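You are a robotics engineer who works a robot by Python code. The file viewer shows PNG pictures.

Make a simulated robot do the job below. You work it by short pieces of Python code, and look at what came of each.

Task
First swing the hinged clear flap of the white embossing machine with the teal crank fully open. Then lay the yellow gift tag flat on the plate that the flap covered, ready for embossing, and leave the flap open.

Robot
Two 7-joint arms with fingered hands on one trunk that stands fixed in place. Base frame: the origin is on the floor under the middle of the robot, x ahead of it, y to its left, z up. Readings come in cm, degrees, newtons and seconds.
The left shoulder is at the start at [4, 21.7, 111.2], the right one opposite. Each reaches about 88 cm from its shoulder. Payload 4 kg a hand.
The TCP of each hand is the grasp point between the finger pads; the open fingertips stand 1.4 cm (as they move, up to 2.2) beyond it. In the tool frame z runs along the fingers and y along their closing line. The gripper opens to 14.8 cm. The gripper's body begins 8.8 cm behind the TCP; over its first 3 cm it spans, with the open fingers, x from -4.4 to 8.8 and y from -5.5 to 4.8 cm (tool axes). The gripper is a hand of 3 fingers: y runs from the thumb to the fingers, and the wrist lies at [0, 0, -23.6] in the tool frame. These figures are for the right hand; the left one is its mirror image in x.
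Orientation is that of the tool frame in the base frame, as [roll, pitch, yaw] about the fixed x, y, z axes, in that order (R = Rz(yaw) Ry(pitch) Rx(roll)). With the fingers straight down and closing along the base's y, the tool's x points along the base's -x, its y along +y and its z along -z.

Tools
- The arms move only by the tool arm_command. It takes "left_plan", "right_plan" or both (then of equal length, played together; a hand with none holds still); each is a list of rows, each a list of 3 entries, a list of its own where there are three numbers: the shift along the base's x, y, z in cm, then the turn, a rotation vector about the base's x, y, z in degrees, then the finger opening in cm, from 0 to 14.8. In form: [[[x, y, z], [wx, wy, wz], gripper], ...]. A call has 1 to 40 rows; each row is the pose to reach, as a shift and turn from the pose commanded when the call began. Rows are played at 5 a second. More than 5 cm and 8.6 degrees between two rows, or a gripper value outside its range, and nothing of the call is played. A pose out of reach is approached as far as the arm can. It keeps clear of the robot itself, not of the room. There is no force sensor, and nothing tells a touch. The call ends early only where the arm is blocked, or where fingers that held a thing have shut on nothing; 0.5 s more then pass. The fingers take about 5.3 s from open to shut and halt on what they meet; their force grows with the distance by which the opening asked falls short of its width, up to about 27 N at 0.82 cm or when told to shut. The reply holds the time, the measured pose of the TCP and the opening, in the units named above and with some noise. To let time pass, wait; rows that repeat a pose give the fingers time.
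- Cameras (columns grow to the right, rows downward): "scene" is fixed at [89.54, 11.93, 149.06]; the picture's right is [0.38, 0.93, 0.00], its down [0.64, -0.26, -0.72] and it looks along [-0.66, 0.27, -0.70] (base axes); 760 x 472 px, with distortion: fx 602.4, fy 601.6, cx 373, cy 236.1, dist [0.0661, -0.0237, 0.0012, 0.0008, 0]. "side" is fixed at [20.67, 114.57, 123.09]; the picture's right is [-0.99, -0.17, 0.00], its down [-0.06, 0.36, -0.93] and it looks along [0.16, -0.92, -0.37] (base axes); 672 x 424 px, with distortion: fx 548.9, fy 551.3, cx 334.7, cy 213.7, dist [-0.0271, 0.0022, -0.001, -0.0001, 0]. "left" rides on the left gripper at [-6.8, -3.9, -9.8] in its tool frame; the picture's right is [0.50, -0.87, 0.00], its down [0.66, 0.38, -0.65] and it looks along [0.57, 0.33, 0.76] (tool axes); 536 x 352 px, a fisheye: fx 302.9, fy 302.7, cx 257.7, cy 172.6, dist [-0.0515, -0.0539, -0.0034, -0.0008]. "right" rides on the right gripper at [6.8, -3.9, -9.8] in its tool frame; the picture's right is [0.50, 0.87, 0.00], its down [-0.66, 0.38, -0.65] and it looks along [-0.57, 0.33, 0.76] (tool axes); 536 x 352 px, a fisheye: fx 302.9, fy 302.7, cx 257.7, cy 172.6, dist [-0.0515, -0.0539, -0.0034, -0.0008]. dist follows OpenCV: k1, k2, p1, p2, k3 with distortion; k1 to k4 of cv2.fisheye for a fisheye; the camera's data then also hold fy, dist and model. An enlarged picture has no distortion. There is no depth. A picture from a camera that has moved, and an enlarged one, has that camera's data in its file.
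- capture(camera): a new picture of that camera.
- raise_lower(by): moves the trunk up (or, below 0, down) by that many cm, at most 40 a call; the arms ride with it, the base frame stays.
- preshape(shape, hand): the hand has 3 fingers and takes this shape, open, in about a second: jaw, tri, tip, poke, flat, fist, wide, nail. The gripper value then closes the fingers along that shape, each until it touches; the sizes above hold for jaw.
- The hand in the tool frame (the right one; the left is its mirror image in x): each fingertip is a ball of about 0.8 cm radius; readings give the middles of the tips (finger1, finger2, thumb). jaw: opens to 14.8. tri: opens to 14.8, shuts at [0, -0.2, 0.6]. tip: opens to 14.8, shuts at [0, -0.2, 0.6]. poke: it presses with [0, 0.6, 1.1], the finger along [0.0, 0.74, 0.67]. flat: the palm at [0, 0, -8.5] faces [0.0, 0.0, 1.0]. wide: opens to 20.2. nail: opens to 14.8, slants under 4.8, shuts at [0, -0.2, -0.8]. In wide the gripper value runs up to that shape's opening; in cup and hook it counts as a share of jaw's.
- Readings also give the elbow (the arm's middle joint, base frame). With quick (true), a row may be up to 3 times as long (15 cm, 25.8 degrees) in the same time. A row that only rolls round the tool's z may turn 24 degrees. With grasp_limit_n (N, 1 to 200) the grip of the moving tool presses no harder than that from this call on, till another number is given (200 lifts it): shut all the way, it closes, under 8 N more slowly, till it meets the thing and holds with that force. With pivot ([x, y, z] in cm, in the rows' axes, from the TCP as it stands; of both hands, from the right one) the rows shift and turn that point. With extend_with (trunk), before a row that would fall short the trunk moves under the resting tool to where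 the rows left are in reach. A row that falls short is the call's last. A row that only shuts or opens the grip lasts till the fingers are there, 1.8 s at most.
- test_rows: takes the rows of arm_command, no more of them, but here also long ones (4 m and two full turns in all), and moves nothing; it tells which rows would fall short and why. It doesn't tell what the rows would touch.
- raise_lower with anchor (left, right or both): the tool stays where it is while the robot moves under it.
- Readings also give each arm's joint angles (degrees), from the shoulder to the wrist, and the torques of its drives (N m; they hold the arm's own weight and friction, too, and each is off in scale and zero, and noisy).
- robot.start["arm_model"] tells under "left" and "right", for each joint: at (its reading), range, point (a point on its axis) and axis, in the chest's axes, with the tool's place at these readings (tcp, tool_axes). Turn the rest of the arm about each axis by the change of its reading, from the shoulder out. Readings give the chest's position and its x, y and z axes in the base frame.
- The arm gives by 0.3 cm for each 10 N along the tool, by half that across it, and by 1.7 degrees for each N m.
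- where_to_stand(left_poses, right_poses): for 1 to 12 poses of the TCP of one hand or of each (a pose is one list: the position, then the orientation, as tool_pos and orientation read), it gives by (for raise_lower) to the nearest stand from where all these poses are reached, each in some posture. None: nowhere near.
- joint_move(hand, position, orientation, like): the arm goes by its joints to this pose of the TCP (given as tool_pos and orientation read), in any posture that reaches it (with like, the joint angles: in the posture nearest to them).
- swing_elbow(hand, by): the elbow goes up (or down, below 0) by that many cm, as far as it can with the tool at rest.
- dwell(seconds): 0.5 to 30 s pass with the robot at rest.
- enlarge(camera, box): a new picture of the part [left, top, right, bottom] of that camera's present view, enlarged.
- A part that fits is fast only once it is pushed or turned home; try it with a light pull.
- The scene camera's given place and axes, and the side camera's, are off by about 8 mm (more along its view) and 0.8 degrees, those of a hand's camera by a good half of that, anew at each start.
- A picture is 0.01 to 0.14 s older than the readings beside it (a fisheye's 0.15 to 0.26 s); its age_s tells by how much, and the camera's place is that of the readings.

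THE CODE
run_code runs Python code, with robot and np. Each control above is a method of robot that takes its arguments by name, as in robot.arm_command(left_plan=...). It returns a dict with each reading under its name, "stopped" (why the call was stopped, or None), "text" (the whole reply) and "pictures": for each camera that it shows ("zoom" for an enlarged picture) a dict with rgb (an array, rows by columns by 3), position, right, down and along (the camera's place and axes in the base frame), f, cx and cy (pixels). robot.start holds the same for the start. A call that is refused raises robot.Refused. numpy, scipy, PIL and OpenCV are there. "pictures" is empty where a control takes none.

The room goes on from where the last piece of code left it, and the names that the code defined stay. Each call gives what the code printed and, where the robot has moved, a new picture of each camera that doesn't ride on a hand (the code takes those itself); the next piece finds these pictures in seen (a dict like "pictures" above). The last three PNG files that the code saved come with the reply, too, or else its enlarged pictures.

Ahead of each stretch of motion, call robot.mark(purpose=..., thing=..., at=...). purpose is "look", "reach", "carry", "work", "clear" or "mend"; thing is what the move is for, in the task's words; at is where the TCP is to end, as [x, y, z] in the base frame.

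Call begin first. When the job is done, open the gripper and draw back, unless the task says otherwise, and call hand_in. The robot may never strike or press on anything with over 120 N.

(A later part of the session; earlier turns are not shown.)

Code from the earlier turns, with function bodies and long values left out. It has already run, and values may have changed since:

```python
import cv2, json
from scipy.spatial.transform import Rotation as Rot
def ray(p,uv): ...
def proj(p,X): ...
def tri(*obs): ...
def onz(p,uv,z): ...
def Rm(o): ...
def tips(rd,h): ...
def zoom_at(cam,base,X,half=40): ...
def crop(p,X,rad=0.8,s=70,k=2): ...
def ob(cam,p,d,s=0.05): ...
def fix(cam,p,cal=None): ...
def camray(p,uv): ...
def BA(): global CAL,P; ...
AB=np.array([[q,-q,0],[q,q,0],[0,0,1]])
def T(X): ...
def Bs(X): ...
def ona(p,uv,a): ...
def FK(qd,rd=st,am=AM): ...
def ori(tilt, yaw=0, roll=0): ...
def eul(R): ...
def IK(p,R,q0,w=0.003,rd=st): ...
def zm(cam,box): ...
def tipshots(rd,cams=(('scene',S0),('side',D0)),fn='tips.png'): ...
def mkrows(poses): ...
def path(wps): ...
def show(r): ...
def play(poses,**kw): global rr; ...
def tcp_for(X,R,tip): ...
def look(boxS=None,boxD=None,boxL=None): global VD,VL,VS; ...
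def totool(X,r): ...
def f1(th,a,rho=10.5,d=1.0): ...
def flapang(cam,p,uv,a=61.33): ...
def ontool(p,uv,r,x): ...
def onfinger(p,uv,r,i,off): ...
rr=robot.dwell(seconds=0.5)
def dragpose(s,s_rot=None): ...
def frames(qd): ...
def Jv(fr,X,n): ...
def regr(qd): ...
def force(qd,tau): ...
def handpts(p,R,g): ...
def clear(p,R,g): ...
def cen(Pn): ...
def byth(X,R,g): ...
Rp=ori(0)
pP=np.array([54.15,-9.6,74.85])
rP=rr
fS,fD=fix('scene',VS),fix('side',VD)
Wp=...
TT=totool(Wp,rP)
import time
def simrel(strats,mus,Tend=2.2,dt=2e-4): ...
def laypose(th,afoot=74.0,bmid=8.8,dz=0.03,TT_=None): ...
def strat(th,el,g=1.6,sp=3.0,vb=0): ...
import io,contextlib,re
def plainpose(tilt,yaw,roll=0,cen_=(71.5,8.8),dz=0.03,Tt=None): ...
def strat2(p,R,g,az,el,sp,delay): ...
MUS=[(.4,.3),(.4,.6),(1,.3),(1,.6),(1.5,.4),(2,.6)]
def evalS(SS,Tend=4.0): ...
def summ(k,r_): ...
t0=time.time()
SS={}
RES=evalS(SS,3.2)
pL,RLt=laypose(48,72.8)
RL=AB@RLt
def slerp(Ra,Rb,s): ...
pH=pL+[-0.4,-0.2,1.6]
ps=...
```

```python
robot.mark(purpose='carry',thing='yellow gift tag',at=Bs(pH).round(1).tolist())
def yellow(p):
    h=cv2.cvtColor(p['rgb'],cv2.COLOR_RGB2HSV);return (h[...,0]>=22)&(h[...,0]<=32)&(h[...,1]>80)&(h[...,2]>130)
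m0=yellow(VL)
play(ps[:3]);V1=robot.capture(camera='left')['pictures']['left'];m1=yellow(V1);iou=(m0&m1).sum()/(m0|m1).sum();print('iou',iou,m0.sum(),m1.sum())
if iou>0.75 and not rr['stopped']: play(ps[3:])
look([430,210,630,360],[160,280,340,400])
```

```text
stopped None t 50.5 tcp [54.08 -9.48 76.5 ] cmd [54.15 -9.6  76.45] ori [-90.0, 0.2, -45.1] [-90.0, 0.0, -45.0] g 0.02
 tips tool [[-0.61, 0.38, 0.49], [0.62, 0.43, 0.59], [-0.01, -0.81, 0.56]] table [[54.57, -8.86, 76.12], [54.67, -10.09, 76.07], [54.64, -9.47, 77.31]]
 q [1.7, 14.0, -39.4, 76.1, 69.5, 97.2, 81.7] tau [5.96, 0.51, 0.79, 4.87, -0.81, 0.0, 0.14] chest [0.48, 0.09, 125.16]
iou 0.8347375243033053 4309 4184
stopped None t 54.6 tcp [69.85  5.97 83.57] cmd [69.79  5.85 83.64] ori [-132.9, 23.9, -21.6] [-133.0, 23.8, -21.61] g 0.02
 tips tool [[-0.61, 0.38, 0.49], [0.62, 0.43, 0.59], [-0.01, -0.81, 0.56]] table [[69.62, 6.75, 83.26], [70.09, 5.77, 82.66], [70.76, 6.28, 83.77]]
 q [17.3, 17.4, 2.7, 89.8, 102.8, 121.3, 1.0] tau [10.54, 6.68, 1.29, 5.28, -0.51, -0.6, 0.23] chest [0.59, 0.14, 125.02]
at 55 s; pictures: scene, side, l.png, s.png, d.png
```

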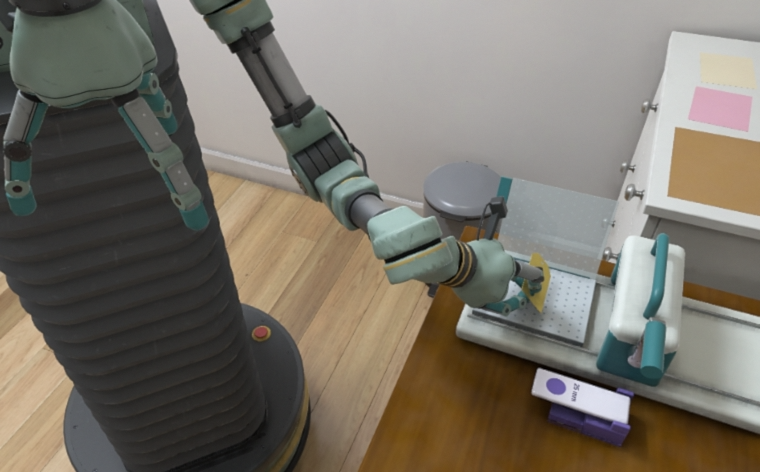

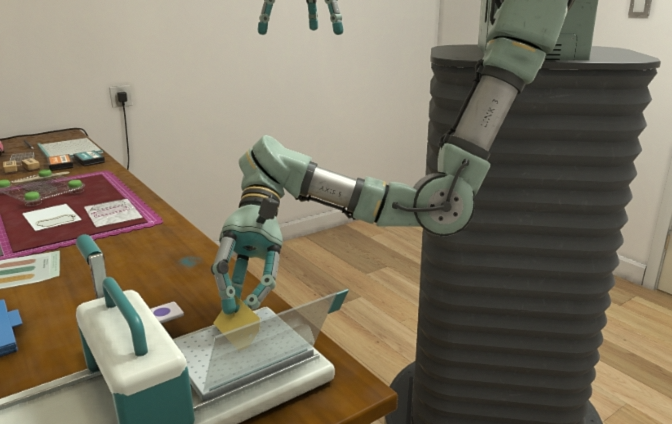

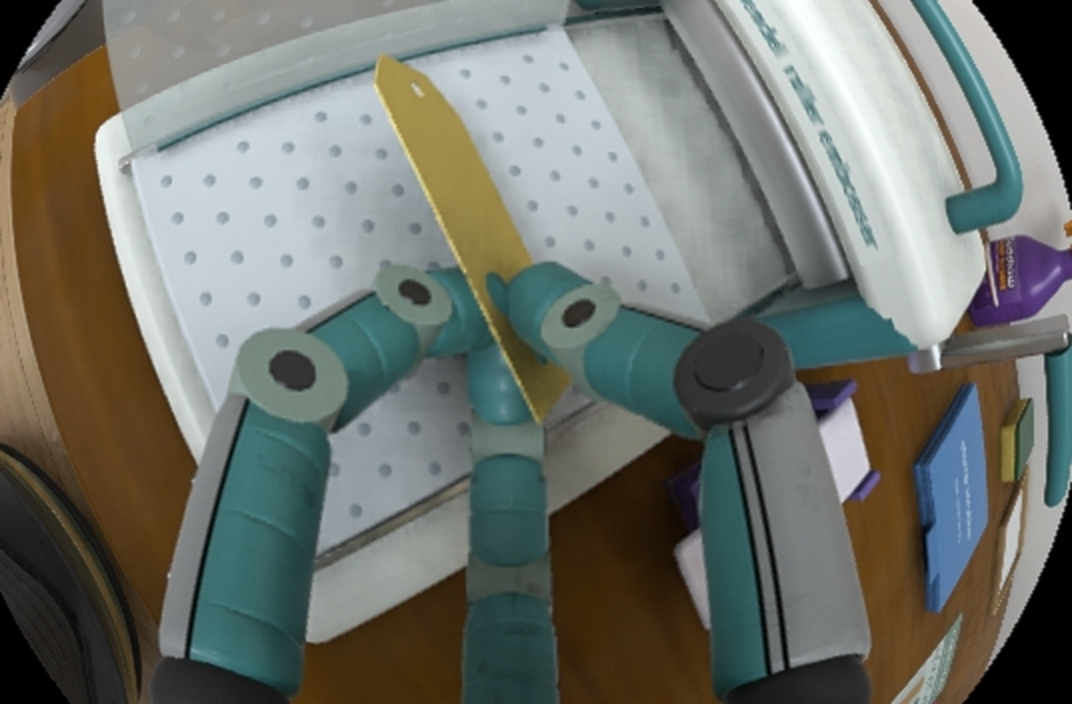

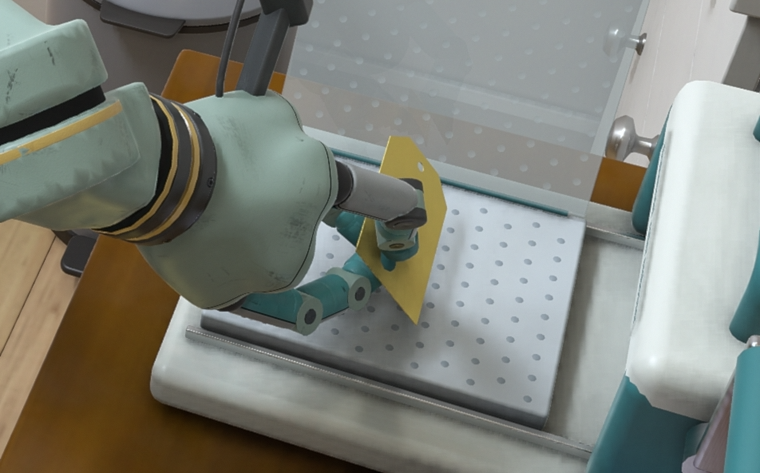

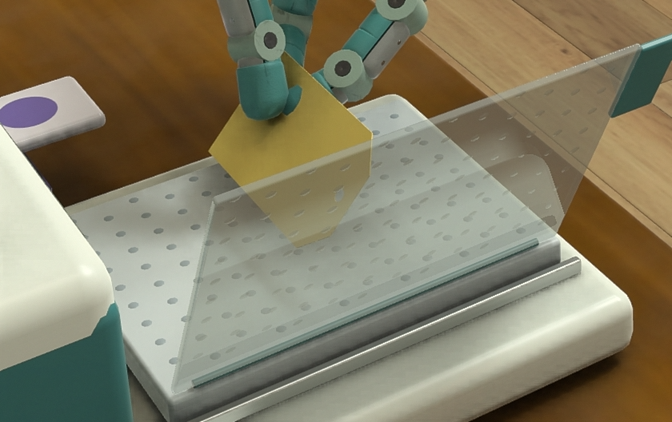

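```python
rH=rr;fS,fD,fL=fix('scene',VS),fix('side',VD),fix('left',VL)
Wh=[tri((fS,a),(fD,b),(fL,np.array(c)/2)) for a,b,c in [((356,250),(288,53),(540,423)),((418,325),(209,151),(573,378)),((446,205),(297,247),(463,125)),((409,138),(370,169),(384,54)),((391,135),(372,133),(377,83))]]
for X,e in Wh: print(T(X),e)
Rr=Rm(rH['left_orientation']);e1=np.array([.866,.5,0]);n1=Rr@np.cross([0,0,1],e1)
for uv,rad in (((359,293),.85),((310,317),.97)):
    r_,z_=onfinger(fS,uv,rH,1,1.0);c=np.array(rH['left_tool_pos'])+Rr@(e1*r_+[0,0,z_]);print(r_,z_,T(c),'lowest',c[2]-abs(n1[2])*1.0-rad*np.sqrt(1-n1[2]**2))
print('radial down rate',(Rr@e1)[2])
```

```text
[69.01  4.43 84.61] [0.03, 0.27, 0.28]
[72.31  4.16 81.04] [0.15, 0.03, 0.17]
[72.32 11.84 81.09] [0.18, 0.13, 0.22]
[69.79 12.98 83.95] [0.03, 0.13, 0.13]
[69.05 11.94 84.72] [0.09, 0.09, 0.15]
2.23 -1.65 [68.79  3.45 83.07] lowest 81.90317684592084
3.84 -4.45 [67.13  0.76 83.71] lowest 82.43063090450754
radial down rate -0.685717735448928
at 55 s; pictures: none, as the robot has not moved
```

```python
pL2=pL+[0,0.2,0]
robot.mark(purpose='carry',thing='yellow gift tag',at=Bs(pL2).round(1).tolist())
play([(pH+(pL2-pH)*s,RL,0) for s in (.3,.62,.87,1)])
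d=np.array([-np.cos(np.radians(68)),0,np.sin(np.radians(68))])
ps=[(pL2+d*s,RL,3.0) for s in (0.05,0.15,0.55,1.1,1.7,2.3,2.9,3.5,4.1,4.8,5.5,6.2)]
robot.mark(purpose='clear',thing='yellow gift tag',at=Bs(ps[-1][0]).round(1).tolist())
play(ps)
look([430,210,630,360],[160,280,340,400])
```

```text
stopped None t 55.8 tcp [70.37  6.18 82.08] cmd [70.19  6.25 82.04] ori [-132.9, 23.9, -21.6] [-133.0, 23.8, -21.61] g 0.02
 tips tool [[-0.61, 0.38, 0.49], [0.62, 0.43, 0.59], [-0.01, -0.81, 0.56]] table [[70.14, 6.96, 81.77], [70.61, 5.98, 81.17], [71.28, 6.49, 82.28]]
 q [17.0, 17.7, 2.5, 86.6, 105.6, 117.3, 5.5] tau [10.15, 7.18, 1.74, 5.46, -0.48, -0.59, 0.18] chest [0.57, 0.13, 125.02]
stopped None t 59.7 tcp [67.88  6.34 87.76] cmd [67.86  6.25 87.79] ori [-132.9, 23.8, -21.6] [-133.0, 23.8, -21.61] g 3.01
 tips tool [[-1.96, 1.16, 0.57], [1.97, 1.25, 0.63], [0.0, -2.29, 0.57]] table [[66.63, 8.29, 87.42], [68.03, 5.02, 85.73], [69.9, 6.64, 88.94]]
 q [16.5, 16.0, 5.3, 99.7, 94.5, 130.6, -12.2] tau [10.48, 5.31, 0.96, 5.56, -0.57, -0.48, 0.13] chest [0.56, 0.12, 125.07]
at 60 s; pictures: scene, side, l.png, s.png, d.png
```

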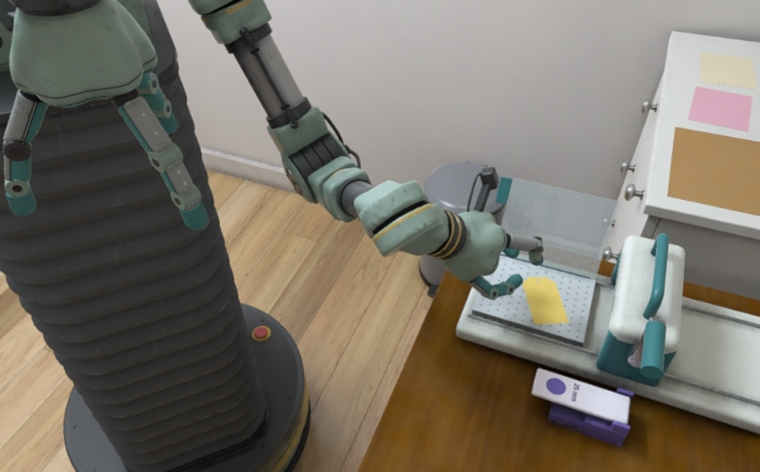

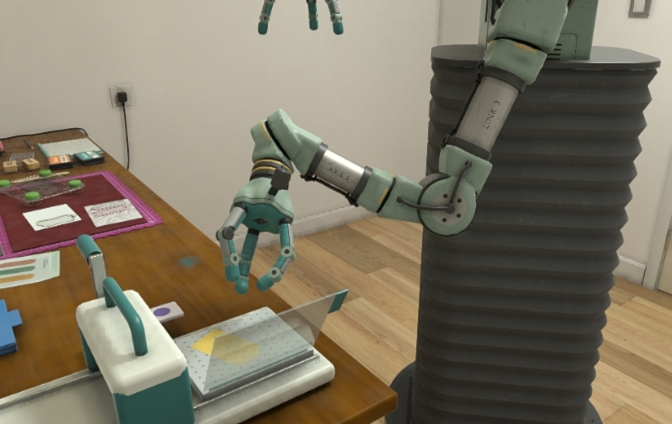

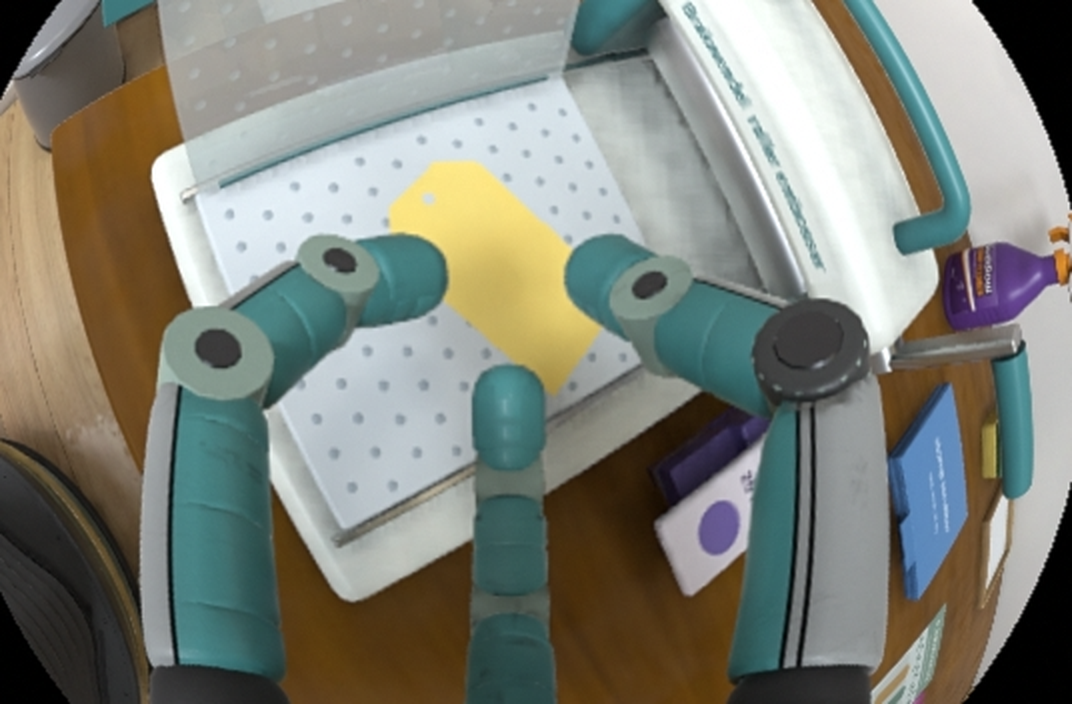

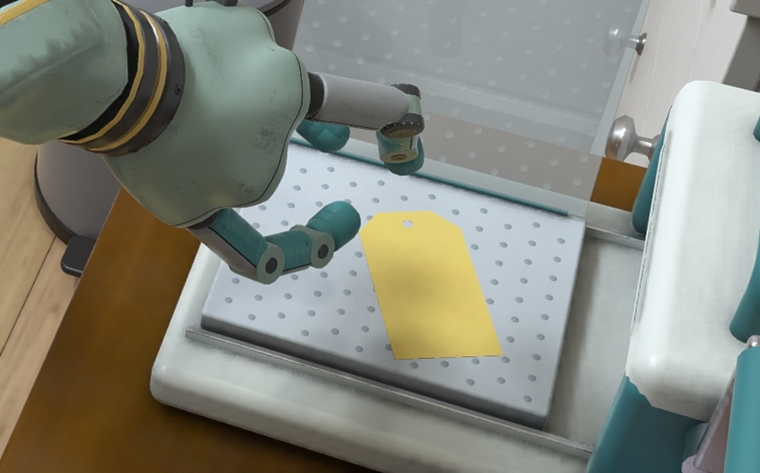

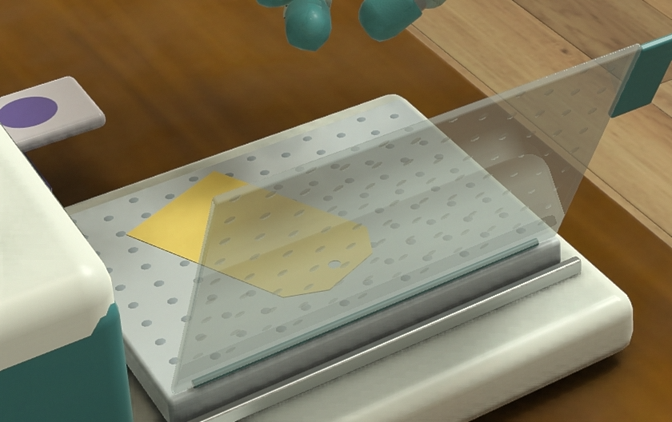

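```python
fS,fD=fix('scene',VS),fix('side',VD)
Wf=np.array([T(tri((fS,a),(fD,b))[0]) for a,b in [((395,359),(215,171)),((502,355),(127,234)),((460,228),(281,296)),((432,211),(329,291)),((377,212),(372,256)),((360,231),(366,229))]]);print(Wf,cen(Wf))
pE=np.array([55,-2,95.]);RE=ori(35,25,-10)
ps=path([(5,[64.5,4,90.5],slerp(RL,RE,.25),6.0),(8,[57.3,-0.8,94.2],slerp(RL,RE,.85),11.5),(5,pE,RE,14.8)])
print([clear(*x) for x in ps]);print(robot.test_rows(left_plan=mkrows(ps))['text'])
```

```text
[[71.86  3.3  79.46]
 [76.36  5.32 79.46]
 [73.21 12.35 79.51]
 [71.68 13.05 79.45]
 [69.26 12.   79.39]
 [68.72 10.42 79.45]] [72.33992939  8.28497407]
[{}, {}, {}, {}, {}, {}, {}, {}, {}, {}, {}, {}, {}, {}, {}, {}, {}, {}]
every row is in reach
left fingertips at the last pose, as now bent (base frame): [[38.5, 37.7, 93.4], [42.3, 36.8, 94.0], [40.5, 39.3, 96.5]]
at 60 s; pictures: scene, side
```

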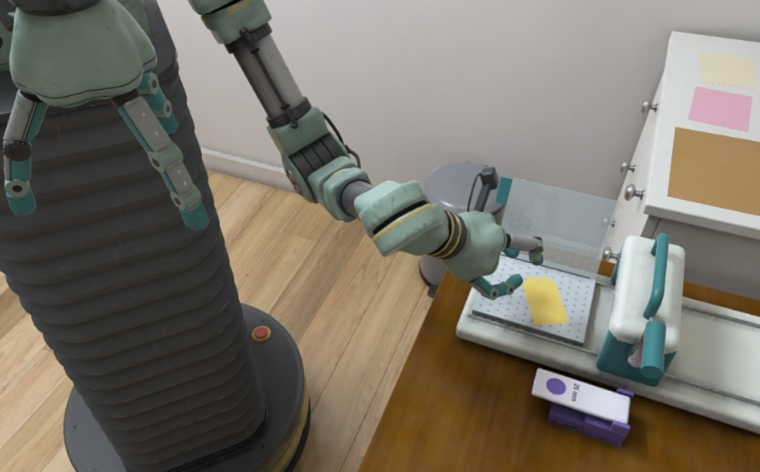

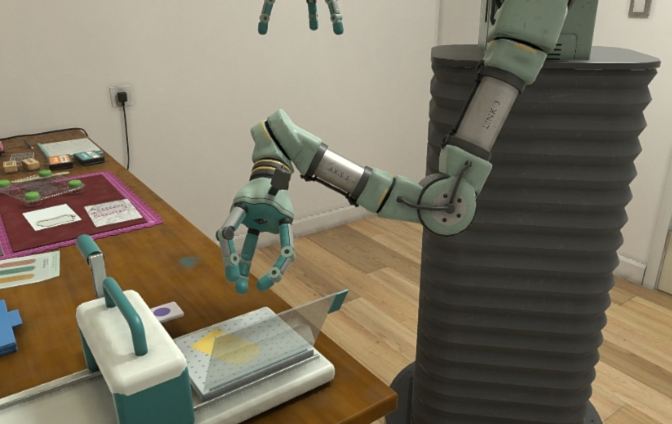

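```python
pE=np.array([54.5,0,93.]);RE=ori(33,22,-10)
ps=path([(5,[64.3,4.3,90.2],slerp(RL,RE,.25),6.0),(8,[57,0.9,92.5],slerp(RL,RE,.85),11.5),(5,pE,RE,14.8)])
assert not any(clear(*x) for x in ps)
t=robot.test_rows(left_plan=mkrows(ps));print(t['text'])
if 'would fall short' not in t['text']:
    robot.mark(purpose='clear',thing='embossing machine',at=Bs(pE).round(1).tolist())
    play(ps)
    look([430,165,720,450],[150,270,380,420])
    print(VS['f'])
```

```text
every row is in reach
left fingertips at the last pose, as now bent (base frame): [[36.8, 38.9, 91.4], [40.5, 37.7, 92.0], [38.8, 40.3, 94.6]]
stopped None t 63.7 tcp [ 5.467e+01 -4.000e-02  9.312e+01] cmd [54.5 -0.  93. ] ori [-123.4, -8.4, -17.4] [-123.4, -8.37, -17.51] g 14.81
 tips tool [[-7.13, 4.12, 0.58], [7.14, 4.13, 0.61], [-0.02, -8.21, 0.61]] table [[50.07, 4.9, 88.36], [56.63, -7.6, 90.42], [58.67, 3.16, 99.57]]
 q [3.1, 5.1, -7.0, 131.7, 79.7, 133.2, 8.0] tau [5.71, 1.76, 0.44, 5.07, -0.51, -0.78, 0.11] chest [0.49, 0.07, 125.16]
1005.2
at 64 s; pictures: scene, side, l.png, s.png, d.png
```

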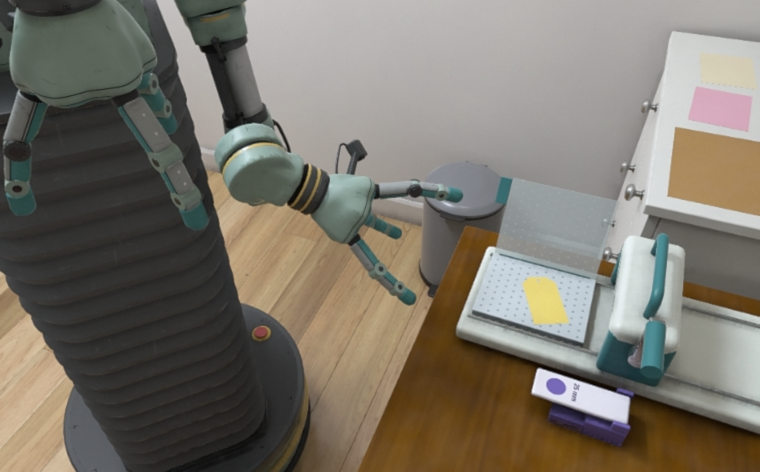

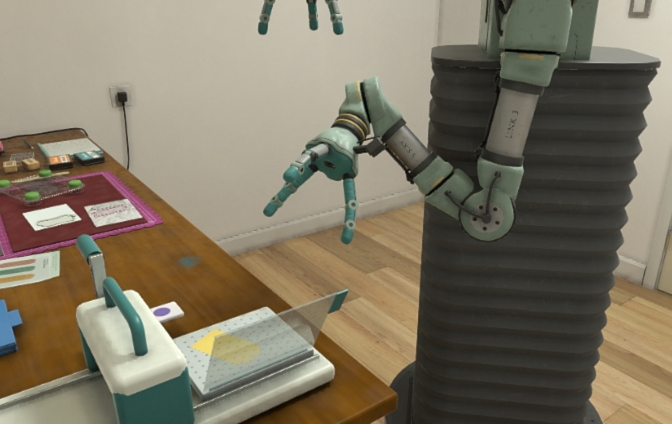

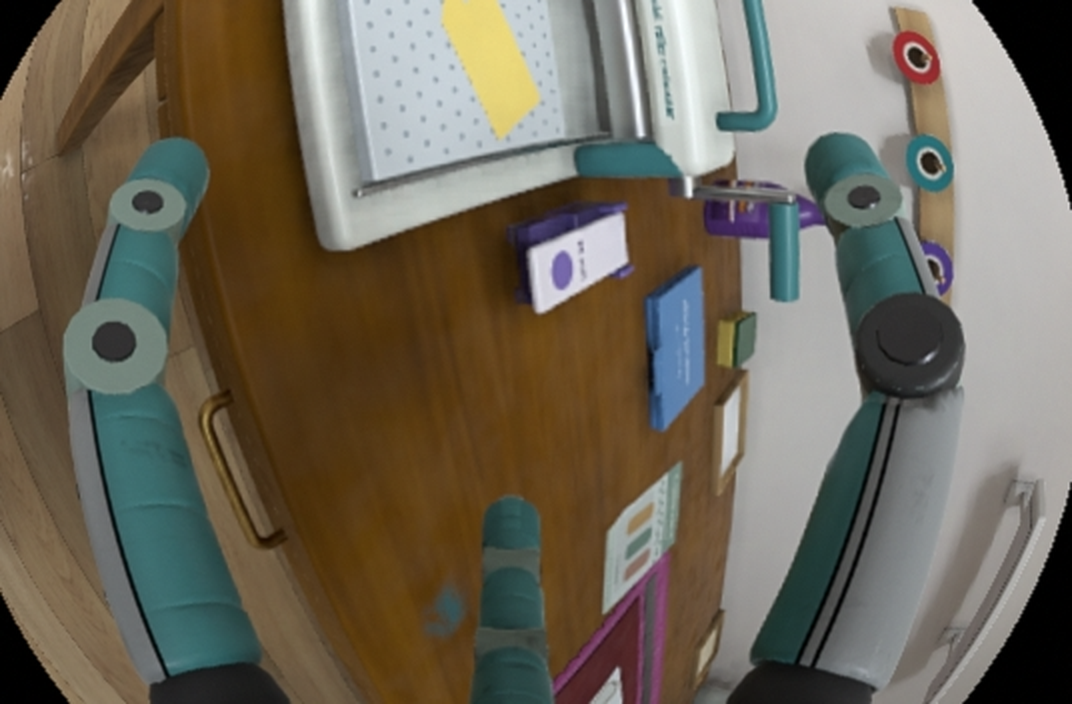

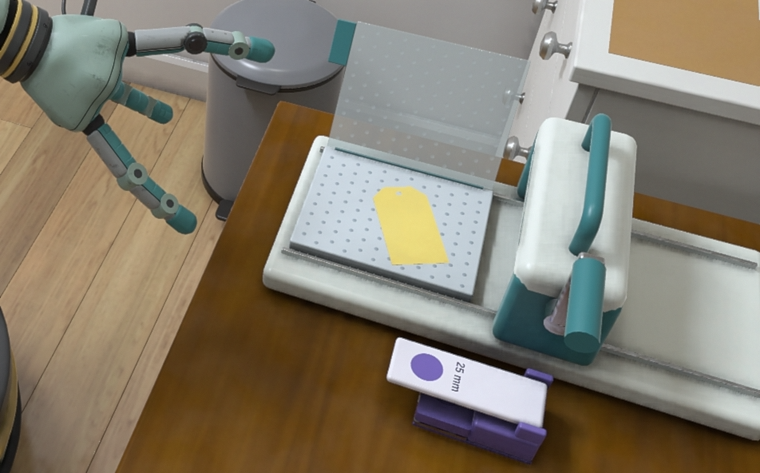

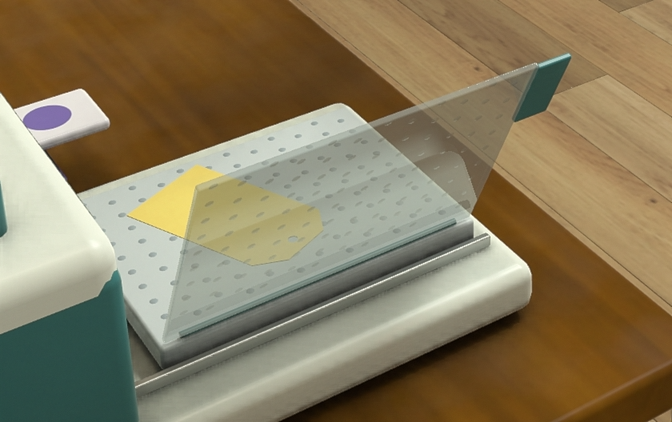

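Request:
hand_in()

```text
Handed in.
```

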